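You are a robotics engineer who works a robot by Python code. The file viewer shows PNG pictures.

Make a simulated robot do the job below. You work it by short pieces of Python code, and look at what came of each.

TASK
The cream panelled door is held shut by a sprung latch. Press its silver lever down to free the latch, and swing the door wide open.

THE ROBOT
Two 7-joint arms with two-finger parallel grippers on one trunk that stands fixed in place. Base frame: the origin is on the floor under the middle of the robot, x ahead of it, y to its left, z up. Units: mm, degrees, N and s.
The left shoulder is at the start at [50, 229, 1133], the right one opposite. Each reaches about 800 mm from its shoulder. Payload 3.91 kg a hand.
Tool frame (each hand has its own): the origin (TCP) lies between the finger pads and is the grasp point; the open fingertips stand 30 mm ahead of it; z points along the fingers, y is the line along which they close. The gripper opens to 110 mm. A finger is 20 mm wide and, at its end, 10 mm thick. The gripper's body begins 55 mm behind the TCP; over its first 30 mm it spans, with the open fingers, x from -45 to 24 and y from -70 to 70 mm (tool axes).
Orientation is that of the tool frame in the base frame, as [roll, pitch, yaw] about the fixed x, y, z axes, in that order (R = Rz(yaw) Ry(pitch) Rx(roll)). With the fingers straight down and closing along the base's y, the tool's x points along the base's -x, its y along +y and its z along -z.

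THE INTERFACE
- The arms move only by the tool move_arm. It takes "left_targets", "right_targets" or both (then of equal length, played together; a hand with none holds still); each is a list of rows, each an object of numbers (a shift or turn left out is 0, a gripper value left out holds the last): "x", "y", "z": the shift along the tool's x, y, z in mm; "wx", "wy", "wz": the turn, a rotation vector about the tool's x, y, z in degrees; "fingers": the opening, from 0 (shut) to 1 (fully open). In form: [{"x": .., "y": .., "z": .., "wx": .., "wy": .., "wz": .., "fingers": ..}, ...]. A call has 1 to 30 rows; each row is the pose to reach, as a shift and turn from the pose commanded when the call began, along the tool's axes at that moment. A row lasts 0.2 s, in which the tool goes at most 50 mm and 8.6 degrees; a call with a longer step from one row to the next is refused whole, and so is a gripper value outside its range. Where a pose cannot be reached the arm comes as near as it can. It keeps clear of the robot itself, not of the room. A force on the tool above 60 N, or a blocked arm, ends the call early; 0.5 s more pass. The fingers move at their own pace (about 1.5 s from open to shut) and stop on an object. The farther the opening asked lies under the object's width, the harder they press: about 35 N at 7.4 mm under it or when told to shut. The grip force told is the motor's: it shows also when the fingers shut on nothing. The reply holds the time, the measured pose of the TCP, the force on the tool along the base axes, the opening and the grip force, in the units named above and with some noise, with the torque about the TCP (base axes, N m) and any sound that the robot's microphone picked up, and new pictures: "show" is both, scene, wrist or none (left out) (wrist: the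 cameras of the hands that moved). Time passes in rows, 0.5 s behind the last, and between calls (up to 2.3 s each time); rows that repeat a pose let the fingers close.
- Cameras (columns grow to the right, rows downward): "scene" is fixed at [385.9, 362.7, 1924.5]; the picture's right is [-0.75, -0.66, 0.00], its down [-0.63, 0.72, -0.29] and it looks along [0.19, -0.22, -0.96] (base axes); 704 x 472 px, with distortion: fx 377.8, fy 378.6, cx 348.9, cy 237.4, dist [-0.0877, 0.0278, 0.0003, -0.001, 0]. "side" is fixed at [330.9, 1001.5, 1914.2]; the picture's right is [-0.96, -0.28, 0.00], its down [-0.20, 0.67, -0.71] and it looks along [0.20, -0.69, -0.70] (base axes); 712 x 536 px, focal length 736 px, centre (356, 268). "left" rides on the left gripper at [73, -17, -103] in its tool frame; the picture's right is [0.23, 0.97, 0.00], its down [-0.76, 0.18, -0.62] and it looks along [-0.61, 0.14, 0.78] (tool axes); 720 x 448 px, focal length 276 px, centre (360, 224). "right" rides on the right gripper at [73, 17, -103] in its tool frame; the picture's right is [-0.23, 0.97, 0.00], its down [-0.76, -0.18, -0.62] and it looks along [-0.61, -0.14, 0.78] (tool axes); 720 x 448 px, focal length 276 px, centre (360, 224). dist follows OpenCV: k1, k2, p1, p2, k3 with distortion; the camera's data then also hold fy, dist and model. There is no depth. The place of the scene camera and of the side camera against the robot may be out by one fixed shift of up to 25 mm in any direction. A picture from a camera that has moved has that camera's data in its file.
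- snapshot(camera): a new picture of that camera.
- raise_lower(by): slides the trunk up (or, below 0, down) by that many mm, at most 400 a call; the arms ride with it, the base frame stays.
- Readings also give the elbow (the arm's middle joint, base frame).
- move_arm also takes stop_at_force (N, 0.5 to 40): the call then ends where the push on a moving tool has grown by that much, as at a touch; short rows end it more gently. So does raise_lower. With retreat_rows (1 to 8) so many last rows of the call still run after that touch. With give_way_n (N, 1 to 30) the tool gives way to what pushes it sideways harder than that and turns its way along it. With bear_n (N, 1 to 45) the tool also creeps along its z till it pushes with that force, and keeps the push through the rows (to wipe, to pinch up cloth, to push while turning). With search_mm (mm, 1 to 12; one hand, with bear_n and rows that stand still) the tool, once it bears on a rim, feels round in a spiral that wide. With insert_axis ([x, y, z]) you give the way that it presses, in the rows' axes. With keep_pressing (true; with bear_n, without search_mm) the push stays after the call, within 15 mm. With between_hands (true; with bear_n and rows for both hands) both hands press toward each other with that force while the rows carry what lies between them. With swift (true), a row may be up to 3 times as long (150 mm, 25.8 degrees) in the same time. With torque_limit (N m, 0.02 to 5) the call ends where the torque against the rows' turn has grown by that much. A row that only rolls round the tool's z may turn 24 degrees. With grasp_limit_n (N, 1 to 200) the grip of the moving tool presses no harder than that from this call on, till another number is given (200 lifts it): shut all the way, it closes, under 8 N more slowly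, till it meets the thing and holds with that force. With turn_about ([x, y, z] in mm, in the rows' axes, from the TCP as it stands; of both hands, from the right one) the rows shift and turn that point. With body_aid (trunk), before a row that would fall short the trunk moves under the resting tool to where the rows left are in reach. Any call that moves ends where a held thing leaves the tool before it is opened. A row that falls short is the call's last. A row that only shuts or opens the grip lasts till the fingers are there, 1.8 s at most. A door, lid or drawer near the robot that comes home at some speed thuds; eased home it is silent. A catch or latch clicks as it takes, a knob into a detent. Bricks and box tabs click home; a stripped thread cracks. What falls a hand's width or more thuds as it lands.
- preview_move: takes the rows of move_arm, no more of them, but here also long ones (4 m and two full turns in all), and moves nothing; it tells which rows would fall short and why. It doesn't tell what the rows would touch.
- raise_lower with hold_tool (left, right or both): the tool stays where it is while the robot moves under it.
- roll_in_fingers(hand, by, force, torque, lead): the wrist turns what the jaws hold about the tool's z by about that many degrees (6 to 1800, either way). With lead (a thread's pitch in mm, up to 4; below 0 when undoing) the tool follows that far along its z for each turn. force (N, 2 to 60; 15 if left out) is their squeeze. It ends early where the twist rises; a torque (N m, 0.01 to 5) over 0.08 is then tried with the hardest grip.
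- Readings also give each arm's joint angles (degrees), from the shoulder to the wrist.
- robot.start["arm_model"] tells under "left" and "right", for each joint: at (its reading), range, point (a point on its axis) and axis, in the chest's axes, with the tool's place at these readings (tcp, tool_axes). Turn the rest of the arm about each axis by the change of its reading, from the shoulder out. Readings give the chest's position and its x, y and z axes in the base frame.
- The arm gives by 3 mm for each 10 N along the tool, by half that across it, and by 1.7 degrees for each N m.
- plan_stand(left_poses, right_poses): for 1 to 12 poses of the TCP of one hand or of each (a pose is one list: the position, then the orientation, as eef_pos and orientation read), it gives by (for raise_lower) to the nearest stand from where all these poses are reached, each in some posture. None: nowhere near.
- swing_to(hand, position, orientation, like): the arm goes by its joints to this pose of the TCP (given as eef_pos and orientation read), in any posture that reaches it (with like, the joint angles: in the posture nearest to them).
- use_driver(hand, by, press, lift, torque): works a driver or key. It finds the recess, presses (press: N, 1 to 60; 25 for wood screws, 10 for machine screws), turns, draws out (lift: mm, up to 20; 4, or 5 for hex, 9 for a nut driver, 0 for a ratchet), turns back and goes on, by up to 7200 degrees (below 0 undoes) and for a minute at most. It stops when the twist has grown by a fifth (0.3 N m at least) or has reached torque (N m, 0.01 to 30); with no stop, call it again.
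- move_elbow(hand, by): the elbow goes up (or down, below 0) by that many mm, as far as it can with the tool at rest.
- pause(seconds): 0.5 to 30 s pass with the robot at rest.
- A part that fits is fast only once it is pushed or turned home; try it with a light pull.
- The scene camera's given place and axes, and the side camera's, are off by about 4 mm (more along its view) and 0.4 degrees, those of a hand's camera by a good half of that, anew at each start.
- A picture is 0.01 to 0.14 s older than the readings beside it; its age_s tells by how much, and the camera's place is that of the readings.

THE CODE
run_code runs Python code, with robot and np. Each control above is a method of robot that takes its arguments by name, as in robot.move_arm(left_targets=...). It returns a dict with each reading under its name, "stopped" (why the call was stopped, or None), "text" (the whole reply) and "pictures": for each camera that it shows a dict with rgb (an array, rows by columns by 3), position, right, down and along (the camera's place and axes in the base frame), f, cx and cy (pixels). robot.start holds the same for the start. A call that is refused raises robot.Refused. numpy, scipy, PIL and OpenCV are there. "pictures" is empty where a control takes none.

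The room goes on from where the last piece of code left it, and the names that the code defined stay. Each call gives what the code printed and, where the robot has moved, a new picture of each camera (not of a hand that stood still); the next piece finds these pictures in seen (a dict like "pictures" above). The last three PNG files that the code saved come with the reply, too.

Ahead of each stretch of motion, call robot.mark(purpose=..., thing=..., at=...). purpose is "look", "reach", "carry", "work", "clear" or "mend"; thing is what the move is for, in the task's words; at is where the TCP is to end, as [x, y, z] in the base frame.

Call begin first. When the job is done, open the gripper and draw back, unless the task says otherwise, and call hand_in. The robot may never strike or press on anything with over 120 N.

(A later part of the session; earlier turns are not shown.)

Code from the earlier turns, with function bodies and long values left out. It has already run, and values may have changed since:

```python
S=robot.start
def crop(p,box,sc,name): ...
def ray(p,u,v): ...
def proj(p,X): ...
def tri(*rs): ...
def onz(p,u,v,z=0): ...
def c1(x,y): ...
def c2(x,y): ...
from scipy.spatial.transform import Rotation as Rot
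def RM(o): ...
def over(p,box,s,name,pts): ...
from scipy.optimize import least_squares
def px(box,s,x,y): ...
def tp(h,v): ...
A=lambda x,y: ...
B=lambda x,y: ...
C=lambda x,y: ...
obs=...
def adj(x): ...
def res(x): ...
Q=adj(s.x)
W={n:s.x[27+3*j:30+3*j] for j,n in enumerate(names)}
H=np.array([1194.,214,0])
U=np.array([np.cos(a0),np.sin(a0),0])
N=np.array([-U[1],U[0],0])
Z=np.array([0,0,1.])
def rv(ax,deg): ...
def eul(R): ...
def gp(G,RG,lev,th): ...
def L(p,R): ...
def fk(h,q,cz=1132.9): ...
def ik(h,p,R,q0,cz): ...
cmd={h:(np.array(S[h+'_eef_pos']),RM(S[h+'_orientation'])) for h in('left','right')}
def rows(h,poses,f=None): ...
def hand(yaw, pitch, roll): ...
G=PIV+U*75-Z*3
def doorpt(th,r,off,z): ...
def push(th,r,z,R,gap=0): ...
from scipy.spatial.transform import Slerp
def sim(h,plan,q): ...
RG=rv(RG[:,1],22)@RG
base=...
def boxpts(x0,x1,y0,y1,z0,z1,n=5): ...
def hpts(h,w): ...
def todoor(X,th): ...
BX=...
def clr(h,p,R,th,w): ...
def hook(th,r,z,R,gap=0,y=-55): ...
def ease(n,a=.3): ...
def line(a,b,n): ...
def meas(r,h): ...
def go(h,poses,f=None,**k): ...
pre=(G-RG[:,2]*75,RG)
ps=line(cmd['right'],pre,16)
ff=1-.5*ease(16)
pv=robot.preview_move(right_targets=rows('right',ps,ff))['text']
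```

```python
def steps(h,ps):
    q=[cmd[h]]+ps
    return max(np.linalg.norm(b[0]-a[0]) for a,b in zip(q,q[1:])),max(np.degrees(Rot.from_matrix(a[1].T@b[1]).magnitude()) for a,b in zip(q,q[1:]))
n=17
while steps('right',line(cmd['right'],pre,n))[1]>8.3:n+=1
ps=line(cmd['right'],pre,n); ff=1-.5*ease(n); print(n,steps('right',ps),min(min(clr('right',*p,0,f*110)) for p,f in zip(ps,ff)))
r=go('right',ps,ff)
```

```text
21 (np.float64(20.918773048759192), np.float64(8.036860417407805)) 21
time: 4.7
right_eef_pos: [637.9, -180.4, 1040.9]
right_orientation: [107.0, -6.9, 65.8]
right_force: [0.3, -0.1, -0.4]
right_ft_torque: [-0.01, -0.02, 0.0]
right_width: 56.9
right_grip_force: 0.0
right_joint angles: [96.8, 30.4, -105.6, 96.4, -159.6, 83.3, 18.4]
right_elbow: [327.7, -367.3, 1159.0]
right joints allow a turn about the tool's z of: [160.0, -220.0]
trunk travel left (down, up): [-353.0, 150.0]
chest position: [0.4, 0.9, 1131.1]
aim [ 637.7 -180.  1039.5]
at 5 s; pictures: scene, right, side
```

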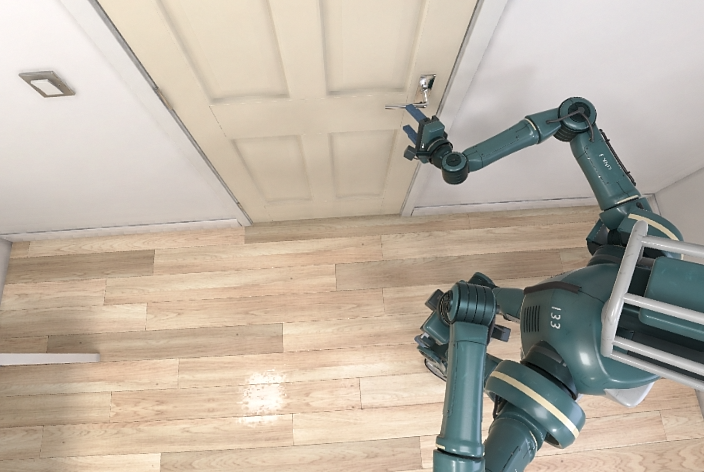

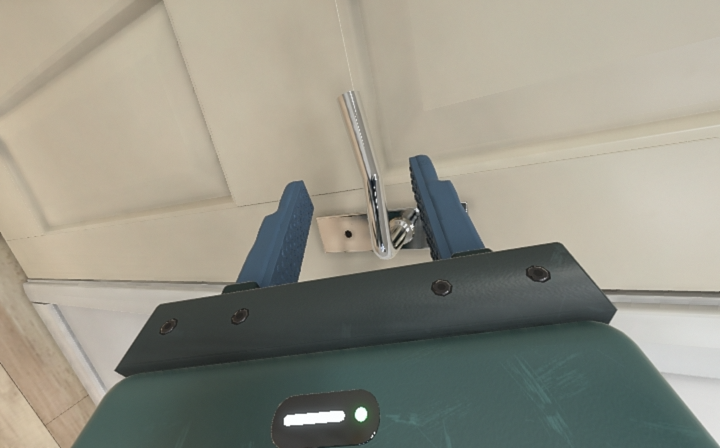

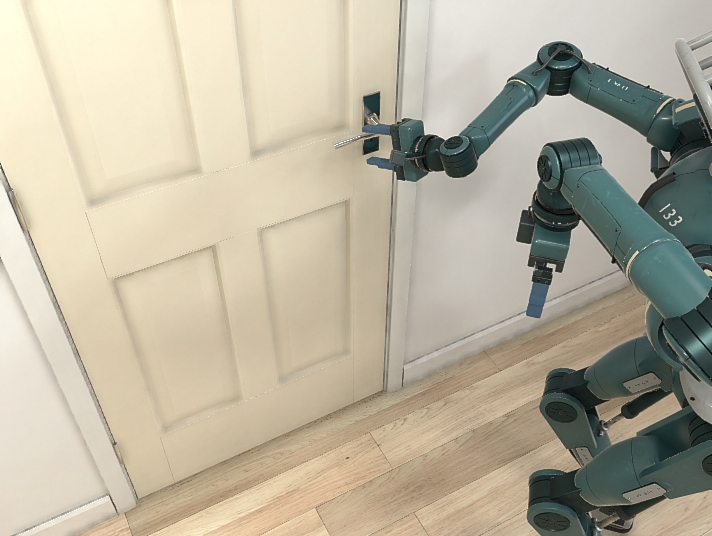

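```python
def fix(c):
    p=dict(Q[c]); p['rgb']=seen[c]['rgb']; return p
pr=seen['right']; pm,Rm=meas(r,'right'); PRE=dict(seen); PREm=(pm,Rm)
over(pr,(290,70,490,280),5,'a.png',[W[k] for k in('tip','elbow','TL','TR','BL','BR','neck','key')]+[G])
ft=[pm+Rm@[x,y,30] for x in(-10,10) for y in(-38.4,-28.4,28.4,38.4)]
over(fix('side'),(320,80,430,190),9,'b.png',ft+[G])
over(fix('scene'),(370,65,470,165),10,'c.png',ft+[G])
```

```text
at 5 s; pictures: a.png, b.png, c.png
```

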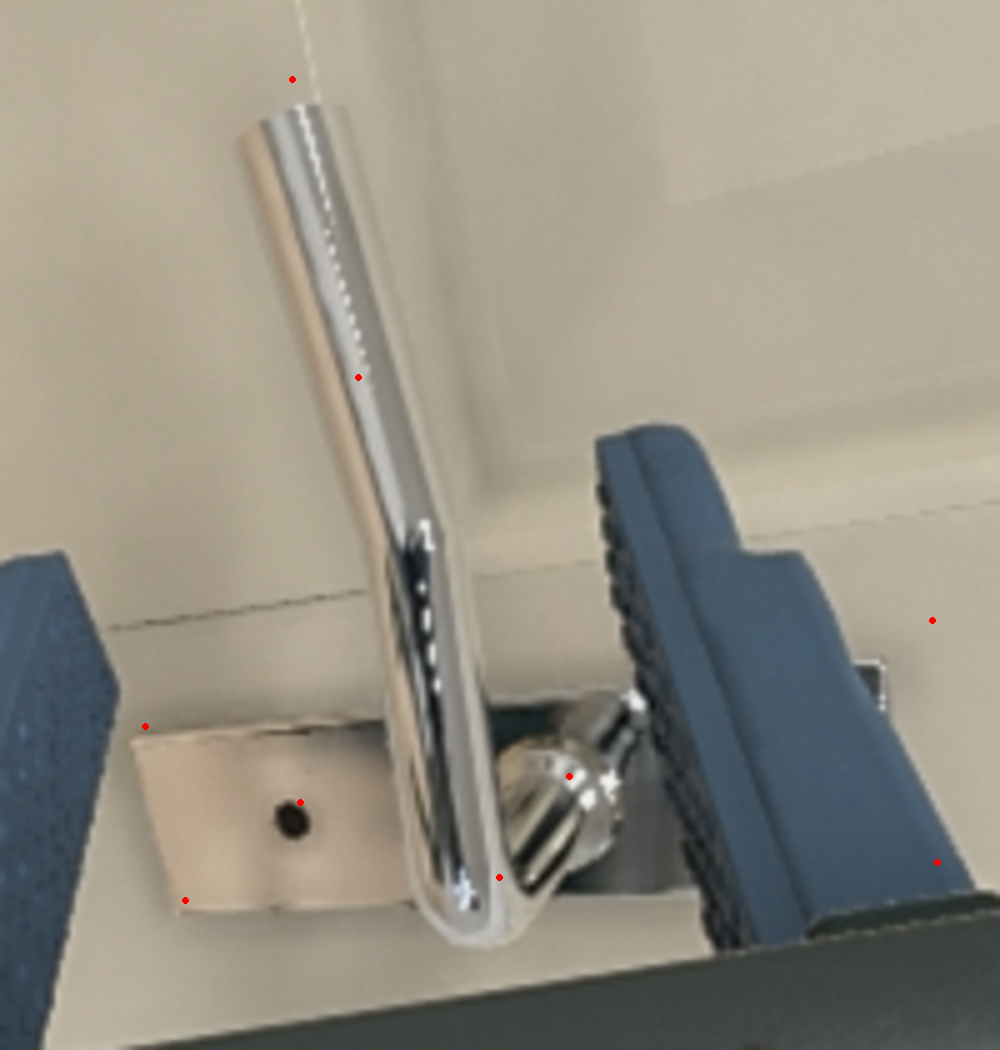

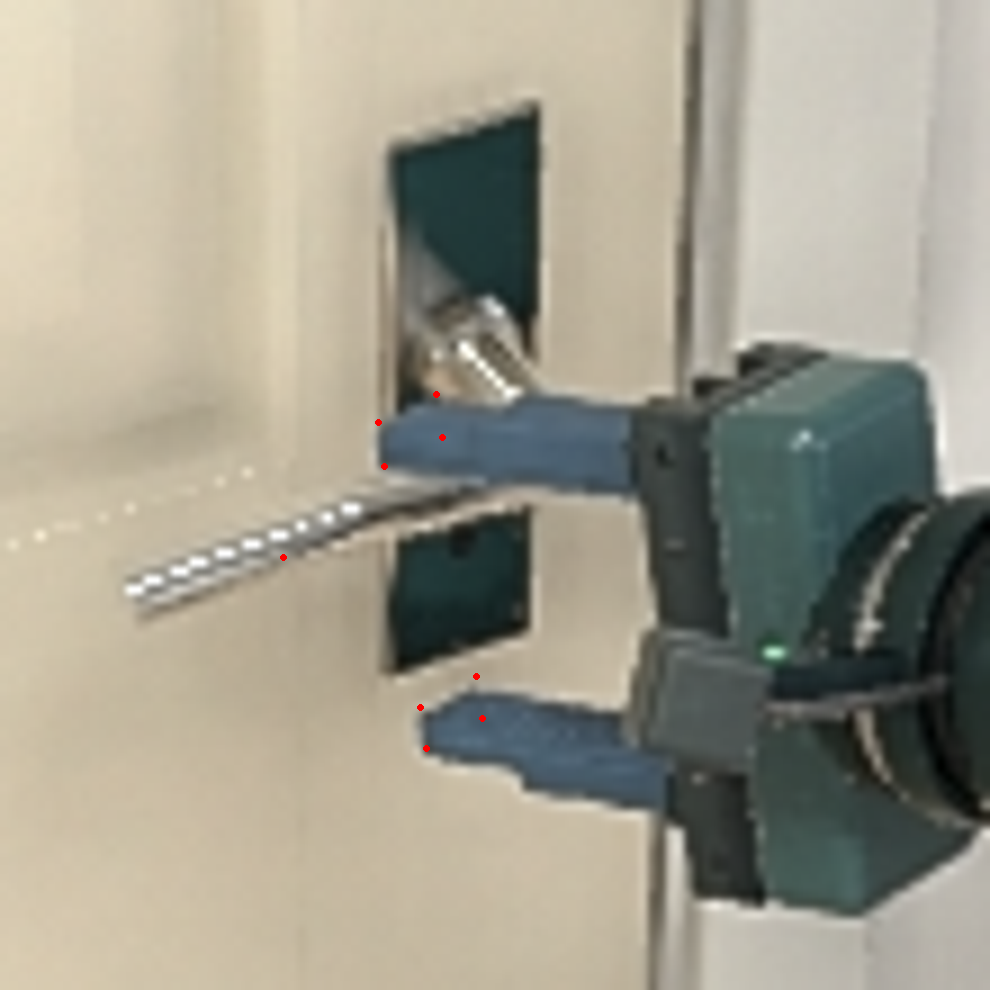

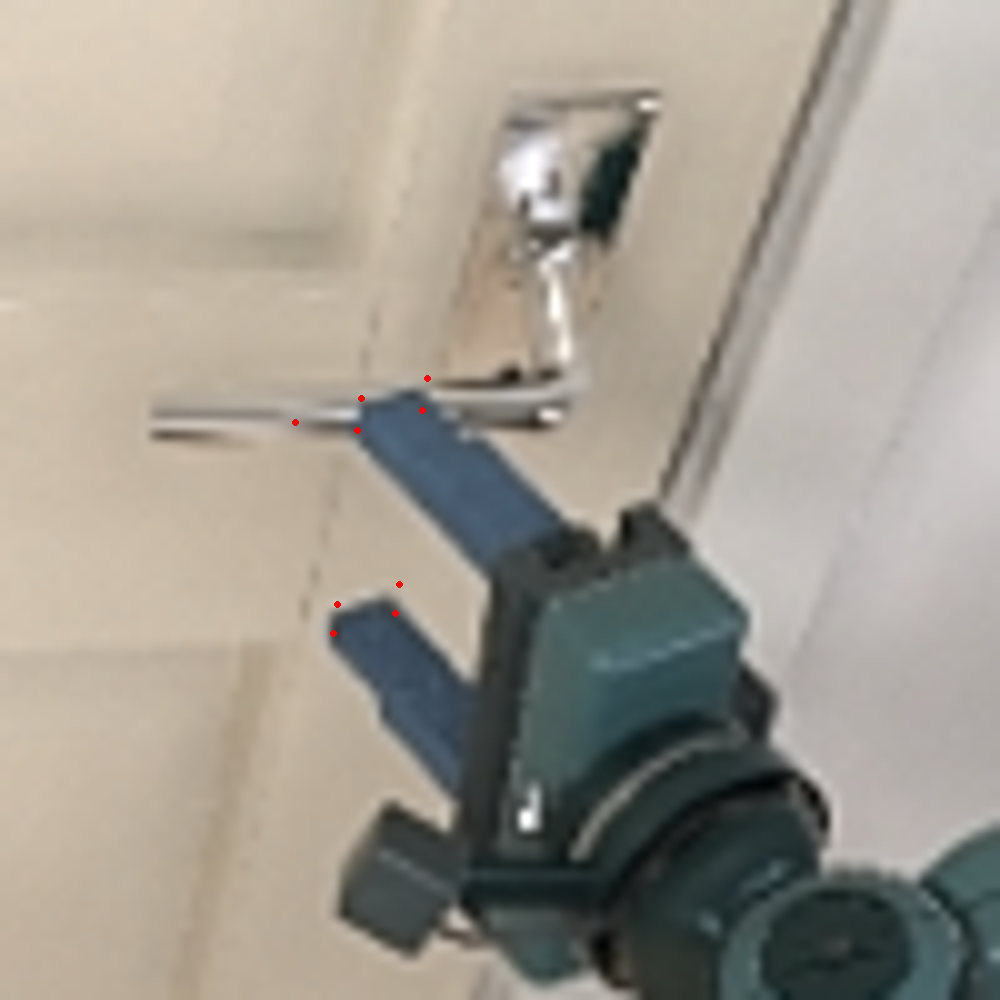

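```python
D=lambda x,y:('r2',px((290,70),5,x,y))
QQ=dict(Q); QQ['r2']=pr
o2={'tip':obs['tip']+[D(293,125)],'bend':[A(372,510),B(405,570),C(205,688),D(408,528)],'elbow':[A(556,497),B(618,505),D(468,888)],'TL':obs['TL']+[D(885,660)],'BL':obs['BL']+[D(132,740)],'BR':obs['BR']+[D(180,912)],'key':obs['key']+[D(293,820)],'neck':obs['neck']+[D(555,805)]}
W2={}
for k,o in o2.items():
    s=least_squares(lambda X:np.concatenate([(proj(QQ[c],X)-uv)/(2 if c=='r2' else .8) for c,uv in o]),W.get(k,G)); W2[k]=s.x; print(k,s.x,todoor(s.x,0),s.fun)
print('dia',112/5/275.6*((W2['tip']-pr['position'])@pr['along']))
def onplane(p,uv,off=0,th=0):
    o,d=ray(p,*uv); n=rv(Z,-th)@N; return o+d*((H+n*off-o)@n)/(d@n)
for uv in[(24,280),(200,284),(620,288),(715,290)]: print(todoor(onplane(pr,uv,-6),0))
for uv in[(401,5),(395.5,120),(383.5,385)]: print(todoor(onplane(Q['side'],uv,-6),0))
for k in('h1','h2','h3','railL','dR','dL'):print(k,todoor(W[k],0))
```

```text
tip [ 735.4 -186.6 1013.1] [ 607.7   38.9 1013.1] [ 0.9 -0.1 -0.5  0.5 -1.6 -1.5 -0.3 -2.4]
bend [ 688.9 -218.5 1022.6] [ 663.2   49.  1022.6] [-0.7  0.9 -0.4  1.6 -1.5 -0.6  0.3 -1.4]
elbow [ 654.5 -265.  1016.9] [ 720.4   40.3 1016.9] [ 0.8 -0.2  0.3  0.7  0.3 -0.8]
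TL [ 703.1 -291.2 1075.6] [ 704.3  -12.5 1075.6] [ 1.4 -0.7  0.5  0.9  0.1 -1.3]
BL [ 699.9 -286.3  932.4] [703.2  -6.8 932.4] [ 0.8 -0.6  0.6 -0.7  1.1 -0.9]
BR [ 669.9 -308.2  935.1] [739.8  -1.2 935.1] [ 0.4  0.6 -0.2 -0.1  0.4 -0.8]
key [ 685.3 -297.9  965.2] [721.6  -4.8 965.2] [ 0.7  0.4 -0.1 -0.3  0.6 -1.3]
neck [ 688.8 -306.  1015.1] [ 724.9  -13.  1015.1] [ 0.9 -0.4  0.8  0.5 -0.  -1.5]
dia 14.962743812813654
[787.3  -6.   -1.2]
[786.6  -6.  698.7]
[ 781.5   -6.  1172.7]
[ 781.8   -6.  1220.1]
[ 783.2   -6.  1258.7]
[782.4  -6.  997.6]
[781.9  -6.   36.3]
h1 [   1.9    0.3 1098.9]
h2 [  -1.    -3.2 1001.8]
h3 [ -0.3   5.5 309.4]
railL [ 107.9   -7.3 1002.5]
dR [785.5  -7.7   6.1]
dL [-2.6 -7.1 10. ]
at 5 s; pictures: none, as the robot has not moved
```

```python
G=doorpt(0,645,45,1018); PIV=doorpt(0,721,45,1016.5); print(G,PIV)
robot.mark(purpose='reach',thing='silver lever',at=[float(v) for v in G])
ps=line(cmd['right'],(G,RG),7)+[(G,RG)]
r=go('right',ps,[.5,.48,.44,.4,.36,.32,.28,0])
```

```text
[ 704.6 -208.6 1018. ] [ 650.7 -262.1 1016.5]
time: 7.2
right_eef_pos: [705.6, -209.4, 1021.3]
right_orientation: [106.8, -5.9, 66.1]
right_force: [0.0, -0.7, 7.4]
right_ft_torque: [-0.36, 0.47, 0.07]
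right_width: 17.8
right_grip_force: 34.9
right_joint angles: [95.3, 26.2, -109.4, 78.1, -159.3, 68.8, 16.7]
right_elbow: [336.0, -348.3, 1152.8]
right joints allow a turn about the tool's z of: [160.0, -210.0]
trunk travel left (down, up): [-353.0, 150.0]
chest position: [-0.1, -0.9, 1132.8]
aim [ 704.6 -208.6 1018. ]
at 7 s; pictures: scene, right, side
```

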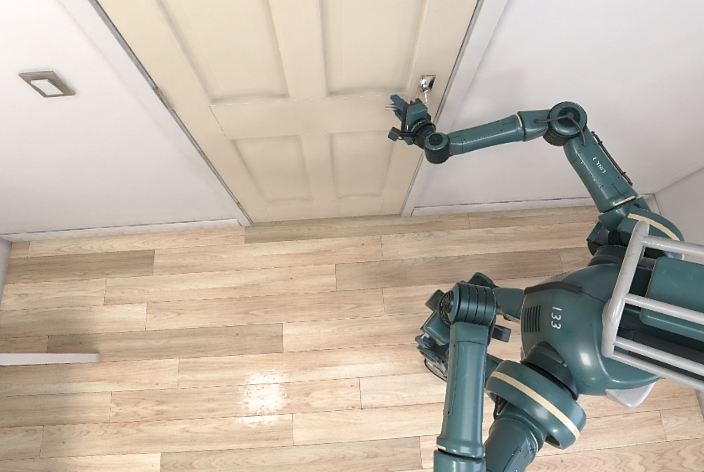

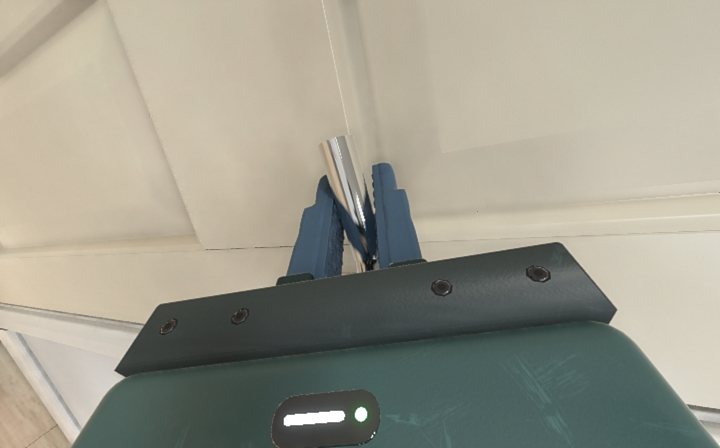

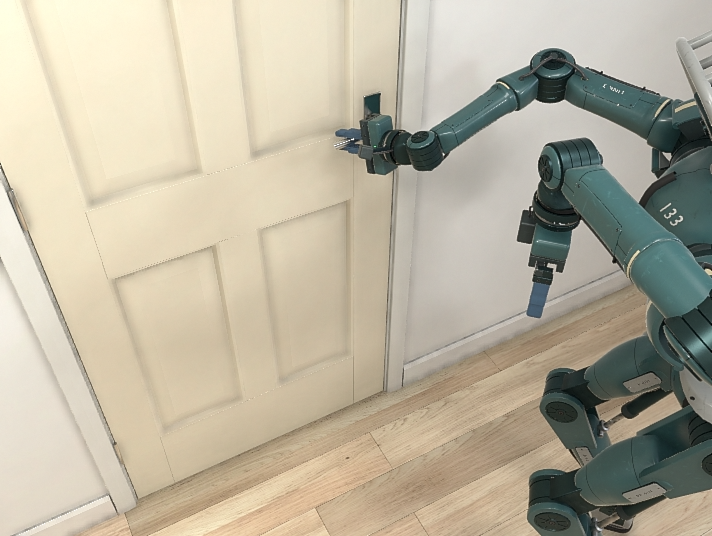

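```python
PIV=doorpt(0,721,45,1018)
angs=np.cumsum([1,2]+[3]*7+[2]*2+[1.5]*14); print(angs[-1])
ps=[gp(G,RG,a,0) for a in angs]
robot.mark(purpose='work',thing='silver lever',at=[float(v) for v in gp(G,RG,40,0)[0]])
r=go('right',ps,stop_at_force=16)
def levang(r):
    p,R=meas(r,'right'); d=p-PIV
    return np.degrees(np.arctan2(-d[2],d@U)),np.hypot(d[2],d@U),d@N,Rot.from_matrix(R@RG.T).as_rotvec(degrees=True)@N,np.array([U,N,Z])@r['right_force'],(np.cross(d/1000,r['right_force'])+r['right_ft_torque'])@N
print(levang(r))
```

```text
49.0
time: 13.1
right_eef_pos: [692.2, -222.8, 971.1]
right_orientation: [125.3, 36.6, 71.4]
right_force: [-1.0, -2.1, 1.2]
right_ft_torque: [0.14, -0.31, 0.23]
right_width: 15.9
right_grip_force: 35.0
right_joint angles: [96.1, 16.0, -117.2, 65.4, -137.9, 77.7, -25.7]
right_elbow: [350.8, -299.6, 1156.9]
right joints allow a turn about the tool's z of: [210.0, -150.0]
trunk travel left (down, up): [-353.0, 150.0]
chest position: [0.4, -1.1, 1132.5]
stopped in row 25 (right hand): the force on the tool changed by as much as was asked; the commanded pose now lies on the row's line, as far along as the tool got
aim [ 686.1 -227.   960.6]
(np.float64(39.37236181721381), np.float64(73.93305184335273), np.float64(-1.3550511594205563), np.float64(46.60073800325554), array([-2.2, -0.8,  1.2]), np.float64(-0.28452124463099826))
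at 13 s; pictures: scene, right, side
```

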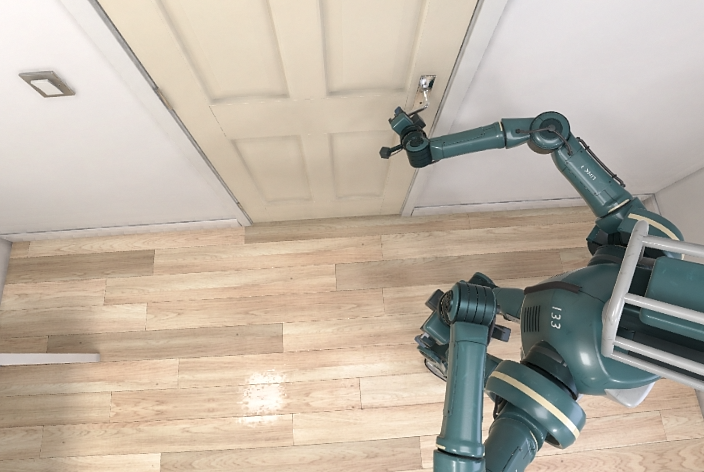

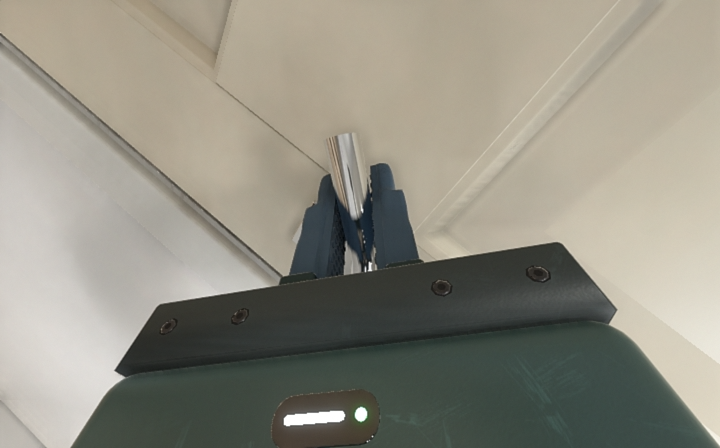

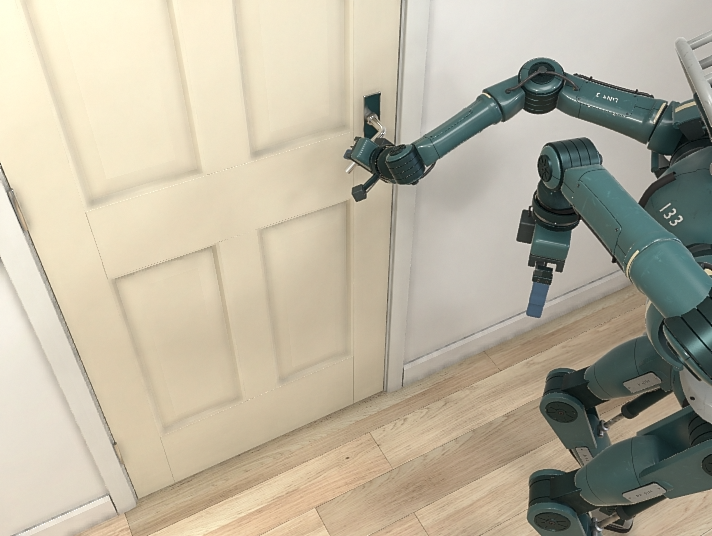

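```python
p1,R1=cmd['right']
def pull(th,dl):
    p=PIV+rv(N,dl)@(p1-PIV); Rd=rv(Z,-th); return H+Rd@(p-H),Rd@R1
ths=[.05,.2,.45,.8,1.2,1.6,2.0,2.4]
ps=[pull(t,2.5) for t in ths]
robot.mark(purpose='work',thing='cream panelled door',at=[float(v) for v in gp(G,RG,0,20)[0]])
r=go('right',ps,stop_at_force=25)
print(todoor(meas(r,'right')[0],2.4))
```

```text
time: 15.1
right_eef_pos: [674.6, -200.3, 970.8]
right_orientation: [125.3, 36.6, 68.6]
right_force: [2.9, 2.4, 7.0]
right_ft_torque: [0.18, -0.36, -0.02]
right_width: 15.8
right_grip_force: 35.0
right_joint angles: [96.1, 13.6, -116.5, 67.2, -136.8, 83.6, -22.7]
right_elbow: [355.1, -284.1, 1157.8]
right joints allow a turn about the tool's z of: [210.0, -160.0]
trunk travel left (down, up): [-353.0, 150.0]
chest position: [-0.0, -0.7, 1132.7]
aim [ 672.8 -202.8  968.7]
[662.9  44.3 970.8]
at 15 s; pictures: scene, right, side
```

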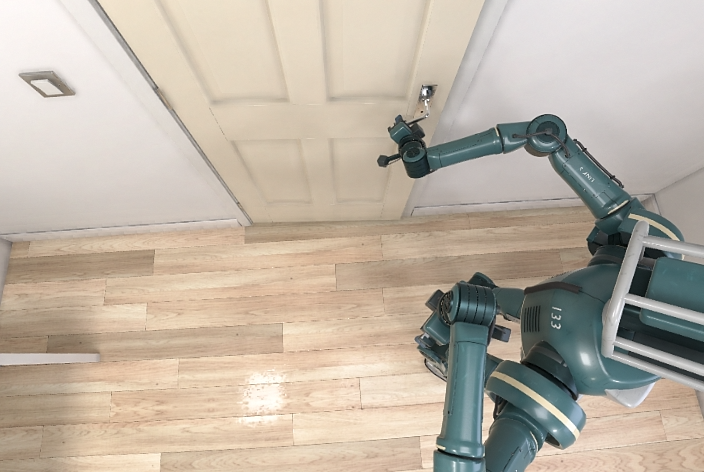

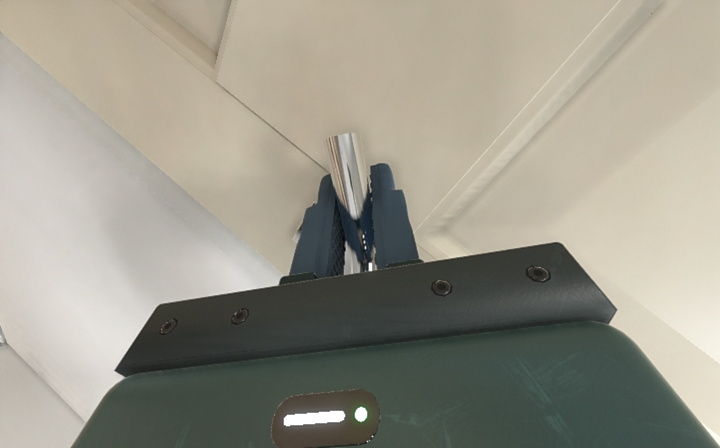

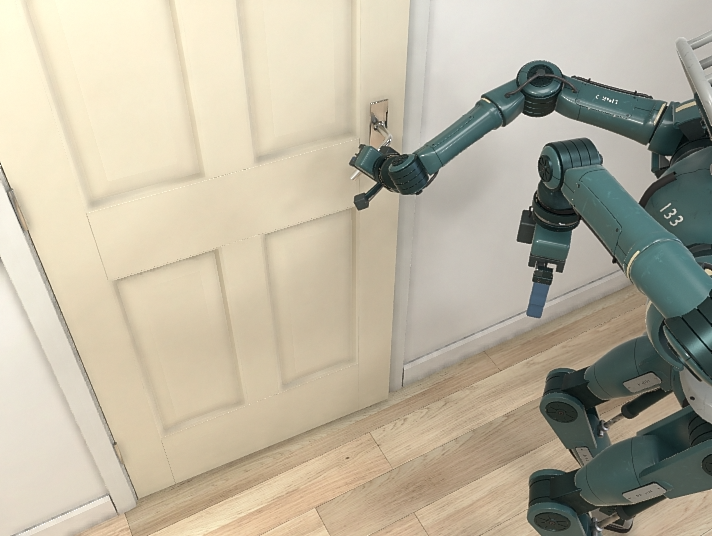

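```python
Gu=G+Z*3.5-N*1; Ru=rv(N,3)@RG
pa,Ra=pull(0,2.5); a1=np.degrees(np.arctan2(-(pa-PIV)[2],(pa-PIV)@U)); a2=np.degrees(np.arctan2(-(Gu-PIV)[2],(Gu-PIV)@U))
sl=Slerp([0,1],Rot.from_matrix([Ra,Ru]))
def pl(th):
    s=np.clip((th-6.5)/13.5,0,1); s=.5*s+.5*s*s*(3-2*s)
    d=(1-s)*(rv(N,-a1)@(pa-PIV))+s*(rv(N,-a2)@(Gu-PIV)); p=PIV+rv(N,a1+(a2-a1)*s)@d; Rd=rv(Z,-th)
    return H+Rd@(p-H),Rd@sl(s).as_matrix()
ps=[pl(2.4+17.6*t) for t in ease(16)]
pv=robot.preview_move(right_targets=rows('right',ps))['text']; print(pv,steps('right',ps))
if 'every row' in pv:
    r=go('right',ps); print(todoor(meas(r,'right')[0],20))
```

```text
every row is in reach (np.float64(17.929165614030143), np.float64(5.850608734261346))
time: 18.5
right_eef_pos: [592.1, -14.3, 1020.5]
right_orientation: [108.5, -1.2, 45.2]
right_force: [-2.6, -0.8, 3.9]
right_ft_torque: [-0.33, 0.58, -0.02]
right_width: 15.9
right_grip_force: 35.2
right_joint angles: [98.3, -10.9, -113.4, 64.1, -134.6, 106.0, 27.5]
right_elbow: [347.0, -152.7, 1166.9]
right joints allow a turn about the tool's z of: [150.0, -210.0]
trunk travel left (down, up): [-353.0, 150.0]
chest position: [-0.2, -1.1, 1132.8]
heard: thud
aim [ 590.   -16.6 1021.5]
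[ 642.2   45.2 1020.5]
at 19 s; pictures: scene, right, side
```

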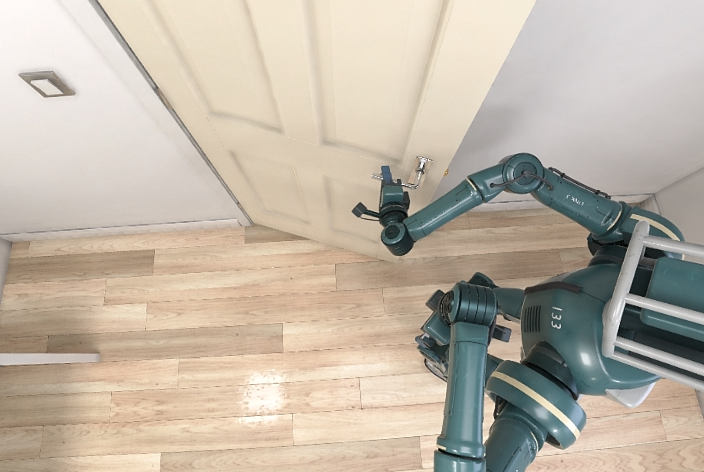

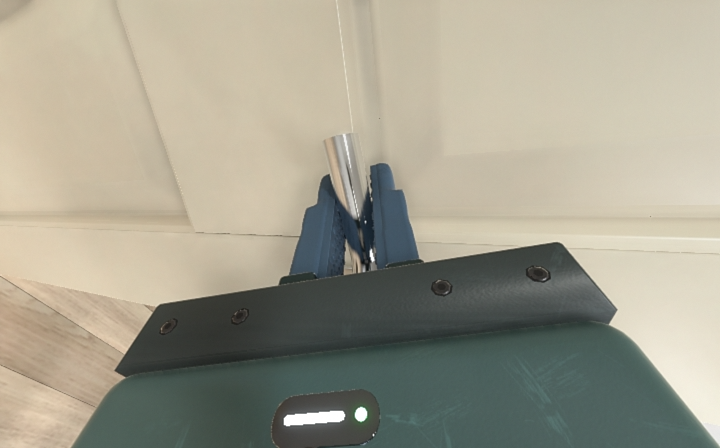

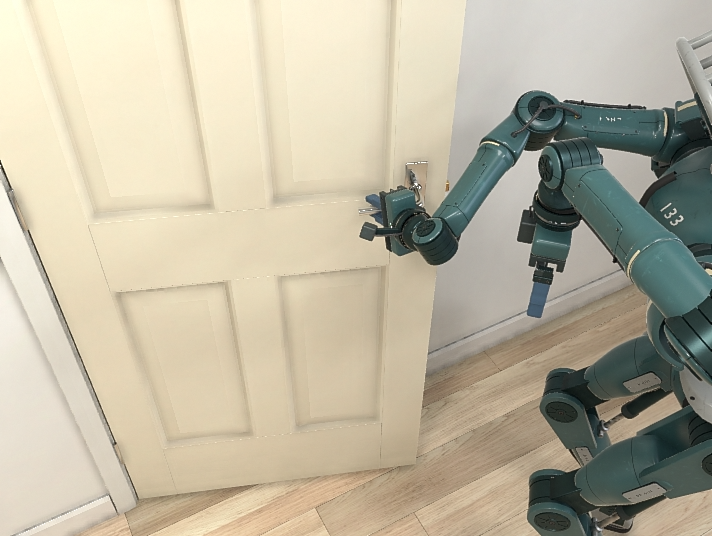

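```python
from scipy.interpolate import CubicSpline, PchipInterpolator
from scipy.spatial.transform import RotationSpline
from scipy.spatial.distance import cdist
for c,uv in[('side',(465.5,5)),('side',(436,270)),('side',(416.5,462)),('scene',(534,3)),('scene',(455,155))]: print(c,todoor(onplane(Q[c],uv,-9,20),20))
print(todoor(onz(Q['side'],416,464,8),20))
def spline(way,n,a=.25):
    d=[0]+[max(np.linalg.norm(b[0]-a_[0]),3.5*np.degrees(Rot.from_matrix(a_[1].T@b[1]).magnitude())) for a_,b in zip(way,way[1:])]
    t=np.cumsum(d)/np.sum(d); cs=CubicSpline(t,[w[0] for w in way],bc_type='natural')
    Rb=way[len(way)//2][1]; cr=CubicSpline(t,[Rot.from_matrix(Rb.T@w[1]).as_rotvec() for w in way],bc_type='natural')
    return [(cs(s),Rb@Rot.from_rotvec(cr(s)).as_matrix()) for s in ease(n,a)]
BX=[((0,784),(-50,-8),(0,2100)),((605,732),(32,56),(1005,1032)),((605,732),(-114,-90),(1005,1032)),((708,734),(-114,54),(1005,1032)),((698,744),(-56,-2),(930,1080)),((784,798),(-40,-18),(1003,1033))]
def hook(th,r,z,R,gap=0,y=-55): return doorpt(th,r,-52-gap,z)-R@np.array([0,y,30.]),R
pc,Rc=cmd['right']
way=[(pc,Rc),(pc-Rc[:,2]*48,rv(Z,10)@Rc),(doorpt(20,770,100,995),hand(-5,36,-66)),(doorpt(20,845,55,950),hand(17,46,-28)),hook(20,815,897,hand(33,43,0),16)]
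ps=spline(way,21); ff=np.minimum(1,.36+np.arange(1,22)*.05)
print(steps('right',ps),robot.preview_move(right_targets=rows('right',ps,ff))['text'])
LP=np.vstack(hpts('left',110))@cmd['left'][1].T+cmd['left'][0]
def armchk(ps,ths,ff,q):
    q=np.array(q,float)
    for (p,R),th,f in zip(ps,ths,ff):
        q,er=ik('right',p,R,q,1132.9); j=fk('right',q)[2]; fa=np.linspace(j[3],j[5],12); Dd=todoor(fa,th)
        dd=np.hypot(np.maximum(Dd[:,0]-784,0),np.maximum(0,np.maximum(Dd[:,1]+8,-50-Dd[:,1]))).min()
        print(todoor(p,th),'door',clr('right',p,R,th,f*110),'fore-door',round(dd),'fore-left',round(cdist(fa,LP).min()),'hand-left',round(cdist(np.vstack(hpts('right',f*110))@R.T+p,LP).min()),q.round())
armchk(ps,[20]*21,ff,r['right_joint angles'])
```

```text
side [ 782.8   -9.  1375.9]
side [781.1  -9.  786.9]
side [784.6  -9.   10.6]
scene [ 783.3   -9.  1534.8]
scene [ 785.1   -9.  1121.8]
[782.3  -4.4   8. ]
(np.float64(25.61620843293613), np.float64(10.562076398427099)) every row is in reach
[ 646.6   48.8 1023.3] door [25, 3] fore-door 114 fore-left 152 hand-left 89 [  99.  -10. -113.   68. -136.  106.   31.]
[ 651.4   62.3 1028.4] door [36, 5] fore-door 118 fore-left 136 hand-left 75 [ 100.   -9. -112.   72. -136.  106.   31.]
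[ 659.6   81.5 1034.8] door [51, 8] fore-door 125 fore-left 114 hand-left 55 [ 102.   -9. -112.   78. -136.  106.   32.]
[ 672.4   99.2 1038.3] door [63, 24] fore-door 130 fore-left 88 hand-left 37 [ 104.   -7. -111.   85. -137.  106.   31.]
[ 690.   110.1 1035.8] door [71, 31] fore-door 135 fore-left 70 hand-left 20 [ 105.   -4. -110.   93. -136.  104.   29.]
[ 710.4  113.3 1028. ] door [75, 30] fore-door 141 fore-left 73 hand-left 10 [ 106.   -0. -110.  102. -135.  101.   25.]
[ 732.1  111.  1016.9] door [77, 27] fore-door 149 fore-left 93 hand-left 24 [ 108.    4. -110.  109. -134.   97.   19.]
[ 753.7  105.3 1004.4] door [78, 26] fore-door 158 fore-left 118 hand-left 48 [ 109.    9. -111.  116. -132.   92.   12.]
[774.2  98.6 992.6] door [77, 27] fore-door 169 fore-left 143 hand-left 73 [ 110.   13. -113.  122. -131.   88.    5.]
[792.6  92.5 982.7] door [77, 31] fore-door 179 fore-left 165 hand-left 93 [ 112.   16. -115.  126. -131.   83.   -3.]
[808.6  86.6 974.4] door [78, 40] fore-door 188 fore-left 186 hand-left 115 [ 113.   20. -117.  130. -132.   78.  -11.]
[822.1  80.1 967.3] door [82, 53] fore-door 197 fore-left 206 hand-left 138 [ 115.   23. -120.  133. -133.   73.  -19.]
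[832.9  72.6 960.9] door [86, 66] fore-door 204 fore-left 226 hand-left 151 [ 117.   26. -124.  136. -135.   69.  -27.]
[841.   63.3 954.7] door [82, 64] fore-door 208 fore-left 246 hand-left 169 [ 119.   28. -128.  138. -139.   64.  -35.]
[846.1  51.6 948.2] door [76, 59] fore-door 207 fore-left 268 hand-left 191 [ 121.   31. -133.  139. -144.   59.  -43.]
[848.3  37.3 941.2] door [69, 53] fore-door 205 fore-left 292 hand-left 213 [ 122.   34. -138.  139. -150.   53.  -51.]
[848.4  21.5 934. ] door [63, 45] fore-door 202 fore-left 316 hand-left 230 [ 124.   37. -144.  138. -156.   46.  -58.]
[847.3   6.3 927.3] door [59, 37] fore-door 200 fore-left 338 hand-left 246 [ 124.   41. -147.  136. -161.   41.  -67.]
[845.9  -6.  922. ] door [57, 31] fore-door 199 fore-left 356 hand-left 260 [ 123.   46. -147.  135. -162.   37.  -77.]
[844.9 -14.  918.6] door [55, 30] fore-door 198 fore-left 368 hand-left 270 [ 122.   48. -147.  133. -162.   34.  -84.]
[844.6 -16.7 917.5] door [55, 30] fore-door 198 fore-left 371 hand-left 273 [ 121.   49. -147.  133. -162.   33.  -86.]
at 19 s; pictures: scene, side
```

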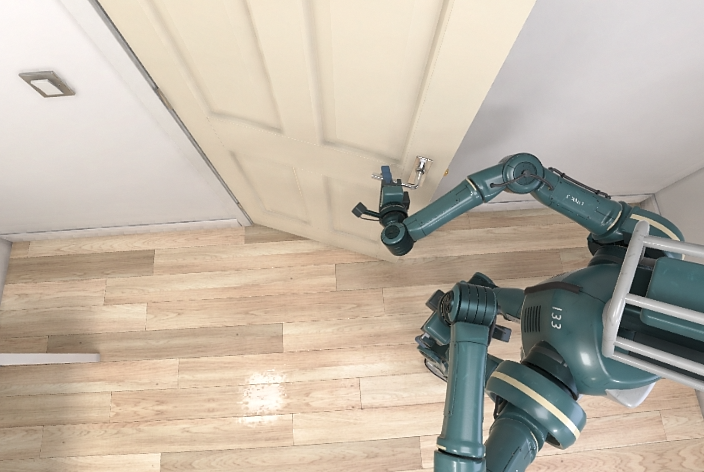

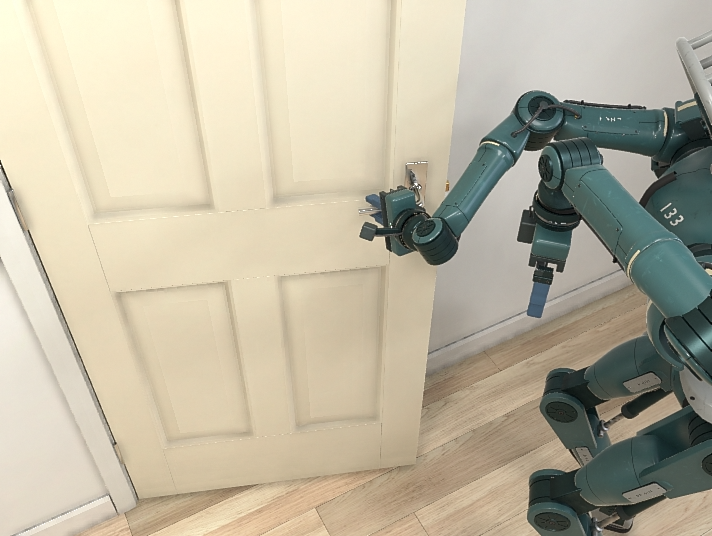

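```python
way=[(pc,Rc),(doorpt(20,662,93,1022),rv(Z,17)@Rc),(doorpt(20,725,106,985),hand(-3,24,-80)),(doorpt(20,800,90,958),hand(10,38,-55)),(doorpt(20,842,45,940),hand(21,46,-26)),hook(20,815,897,hand(33,45,0),16)]
n=27
ps=spline(way,n,.18); ff=np.minimum(1,.36+np.arange(1,n+1)*.035)
print(steps('right',ps),robot.preview_move(right_targets=rows('right',ps,ff))['text'])
armchk(ps,[20]*n,ff,r['right_joint angles'])
```

```text
(np.float64(17.948481310302274), np.float64(6.962891098090525)) every row is in reach
[ 645.9   47.6 1021.8] door [23, 4] fore-door 113 fore-left 153 hand-left 91 [  99.  -10. -113.   68. -136.  106.   31.]
[ 648.5   58.  1022.6] door [30, 5] fore-door 116 fore-left 142 hand-left 81 [ 100.   -9. -113.   72. -137.  105.   31.]
[ 653.    73.1 1023.4] door [40, 6] fore-door 120 fore-left 126 hand-left 68 [ 101.   -8. -113.   77. -138.  104.   32.]
[ 659.7   89.2 1022.7] door [48, 7] fore-door 124 fore-left 106 hand-left 56 [ 102.   -7. -113.   83. -139.  103.   32.]
[ 669.3  101.1 1018.8] door [53, 11] fore-door 128 fore-left 93 hand-left 44 [ 103.   -5. -113.   89. -141.  100.   32.]
[ 681.5  107.2 1011.8] door [52, 18] fore-door 132 fore-left 91 hand-left 31 [ 104.   -3. -114.   96. -142.   98.   31.]
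[ 695.4  109.  1002.9] door [51, 21] fore-door 138 fore-left 99 hand-left 29 [ 105.    0. -116.  102. -144.   95.   29.]
[710.4 108.1 993.4] door [51, 24] fore-door 143 fore-left 115 hand-left 47 [ 106.    3. -117.  108. -145.   92.   27.]
[725.8 105.9 984.5] door [53, 27] fore-door 151 fore-left 132 hand-left 67 [ 107.    6. -119.  113. -146.   89.   24.]
[741.2 103.6 977.2] door [56, 30] fore-door 158 fore-left 148 hand-left 84 [ 109.    8. -121.  118. -146.   86.   20.]
[756.1 101.4 971.2] door [60, 33] fore-door 166 fore-left 162 hand-left 99 [ 111.   10. -122.  121. -145.   82.   16.]
[770.3  98.8 966.4] door [65, 38] fore-door 174 fore-left 176 hand-left 106 [ 112.   12. -124.  125. -145.   79.   11.]
[783.8  95.6 962.5] door [68, 43] fore-door 181 fore-left 188 hand-left 116 [ 114.   14. -125.  128. -144.   75.    6.]
[796.2  91.5 959. ] door [72, 48] fore-door 188 fore-left 200 hand-left 129 [ 117.   15. -127.  130. -143.   72.    1.]
[807.4  86.3 955.9] door [76, 55] fore-door 194 fore-left 212 hand-left 141 [ 119.   17. -129.  132. -143.   68.   -4.]
[817.3  80.  952.8] door [80, 60] fore-door 199 fore-left 226 hand-left 150 [ 121.   18. -132.  134. -143.   64.  -10.]
[825.7  72.5 949.7] door [80, 58] fore-door 202 fore-left 239 hand-left 160 [ 124.   20. -135.  135. -144.   60.  -16.]
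[832.7  64.1 946.6] door [76, 55] fore-door 203 fore-left 252 hand-left 173 [ 126.   21. -138.  137. -146.   56.  -21.]
[838.2  54.7 943.3] door [72, 53] fore-door 202 fore-left 266 hand-left 187 [ 128.   22. -142.  137. -148.   51.  -27.]
[842.1  44.6 939.9] door [67, 52] fore-door 199 fore-left 281 hand-left 203 [ 130.   23. -145.  138. -152.   47.  -32.]
[844.5  33.8 936.1] door [63, 49] fore-door 197 fore-left 297 hand-left 218 [ 129.   27. -147.  137. -154.   45.  -40.]
[845.6  22.4 932.1] door [60, 44] fore-door 196 fore-left 313 hand-left 229 [ 127.   33. -147.  137. -156.   43.  -52.]
[845.7  10.7 928. ] door [57, 38] fore-door 194 fore-left 329 hand-left 241 [ 126.   38. -147.  136. -157.   40.  -63.]
[845.1  -0.2 924.1] door [54, 33] fore-door 194 fore-left 344 hand-left 252 [ 124.   42. -147.  135. -157.   37.  -74.]
[844.5  -9.  920.9] door [53, 30] fore-door 194 fore-left 357 hand-left 262 [ 123.   45. -147.  133. -157.   35.  -82.]
[844.  -14.6 918.9] door [52, 29] fore-door 193 fore-left 365 hand-left 269 [ 123.   47. -147.  132. -157.   33.  -87.]
[843.8 -16.6 918.2] door [51, 29] fore-door 193 fore-left 367 hand-left 271 [ 123.   48. -147.  132. -157.   32.  -89.]
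at 19 s; pictures: scene, side
```

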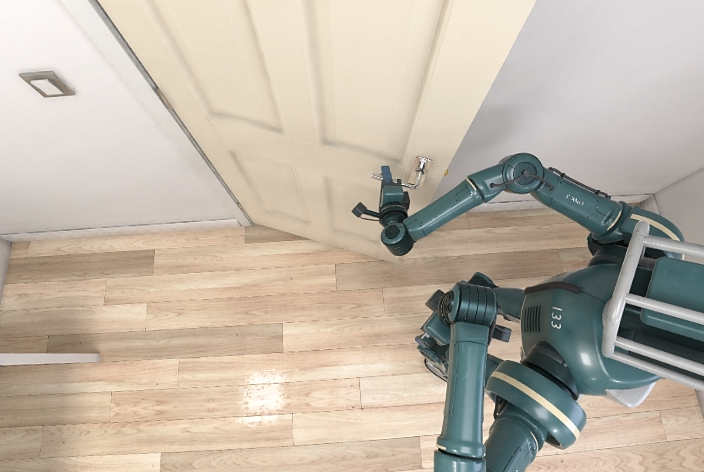

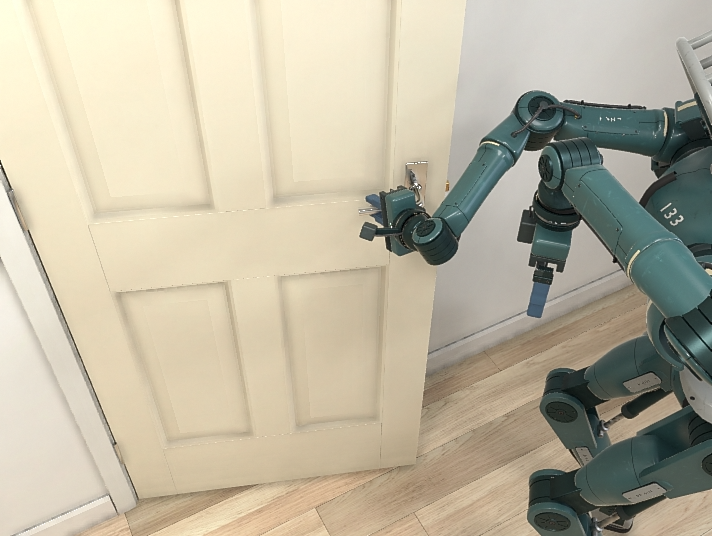

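```python
later=[hook(20,760,890,hand(40,37,0),15),hook(20,760,890,hand(40,37,0)),hook(30,758,890,hand(43,37,0)),hook(42,756,885,hand(49,35,0)),hook(55,755,880,hand(56,32,0))]
pv=robot.preview_move(right_targets=rows('right',ps[2::2]+later))['text']; print(pv)
if 'every row' in pv:
    robot.mark(purpose='clear',thing='silver lever',at=[float(v) for v in pc])
    r=go('right',[(pc,Rc)],.36)
    robot.mark(purpose='reach',thing='cream panelled door',at=[float(v) for v in later[0][0]])
    r=go('right',ps,ff)
```

```text
every row is in reach
time: 20.1
right_eef_pos: [591.9, -13.8, 1020.4]
right_orientation: [108.8, -0.7, 45.3]
right_force: [0.2, 0.0, -0.8]
right_mean force: [0.17, 0.21, 0.44]
right_ft_torque: [-0.01, 0.0, -0.01]
right_width: 39.5
right_grip_force: 0.0
right_joint angles: [98.4, -11.0, -113.3, 64.2, -134.3, 106.1, 27.1]
right_elbow: [347.0, -152.7, 1166.9]
right joints allow a turn about the tool's z of: [150.0, -210.0]
trunk travel left (down, up): [-353.0, 150.0]
chest position: [0.4, 0.4, 1133.8]
aim [ 590.   -16.6 1021.5]
time: 25.9
right_eef_pos: [435.2, -150.4, 917.5]
right_orientation: [179.7, 43.8, -147.5]
right_force: [-0.1, -0.5, -0.7]
right_ft_torque: [-0.02, 0.0, -0.02]
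right_width: 108.6
right_grip_force: 0.1
right_joint angles: [113.4, 53.8, -134.8, 131.7, -146.2, 37.1, -104.3]
right_elbow: [235.1, -471.0, 1197.8]
right joints allow a turn about the tool's z of: [360.0, -80.0]
trunk travel left (down, up): [-353.0, 150.0]
chest position: [0.4, 0.3, 1133.7]
aim [ 434.9 -155.   918.2]
at 26 s; pictures: scene, right, side
```

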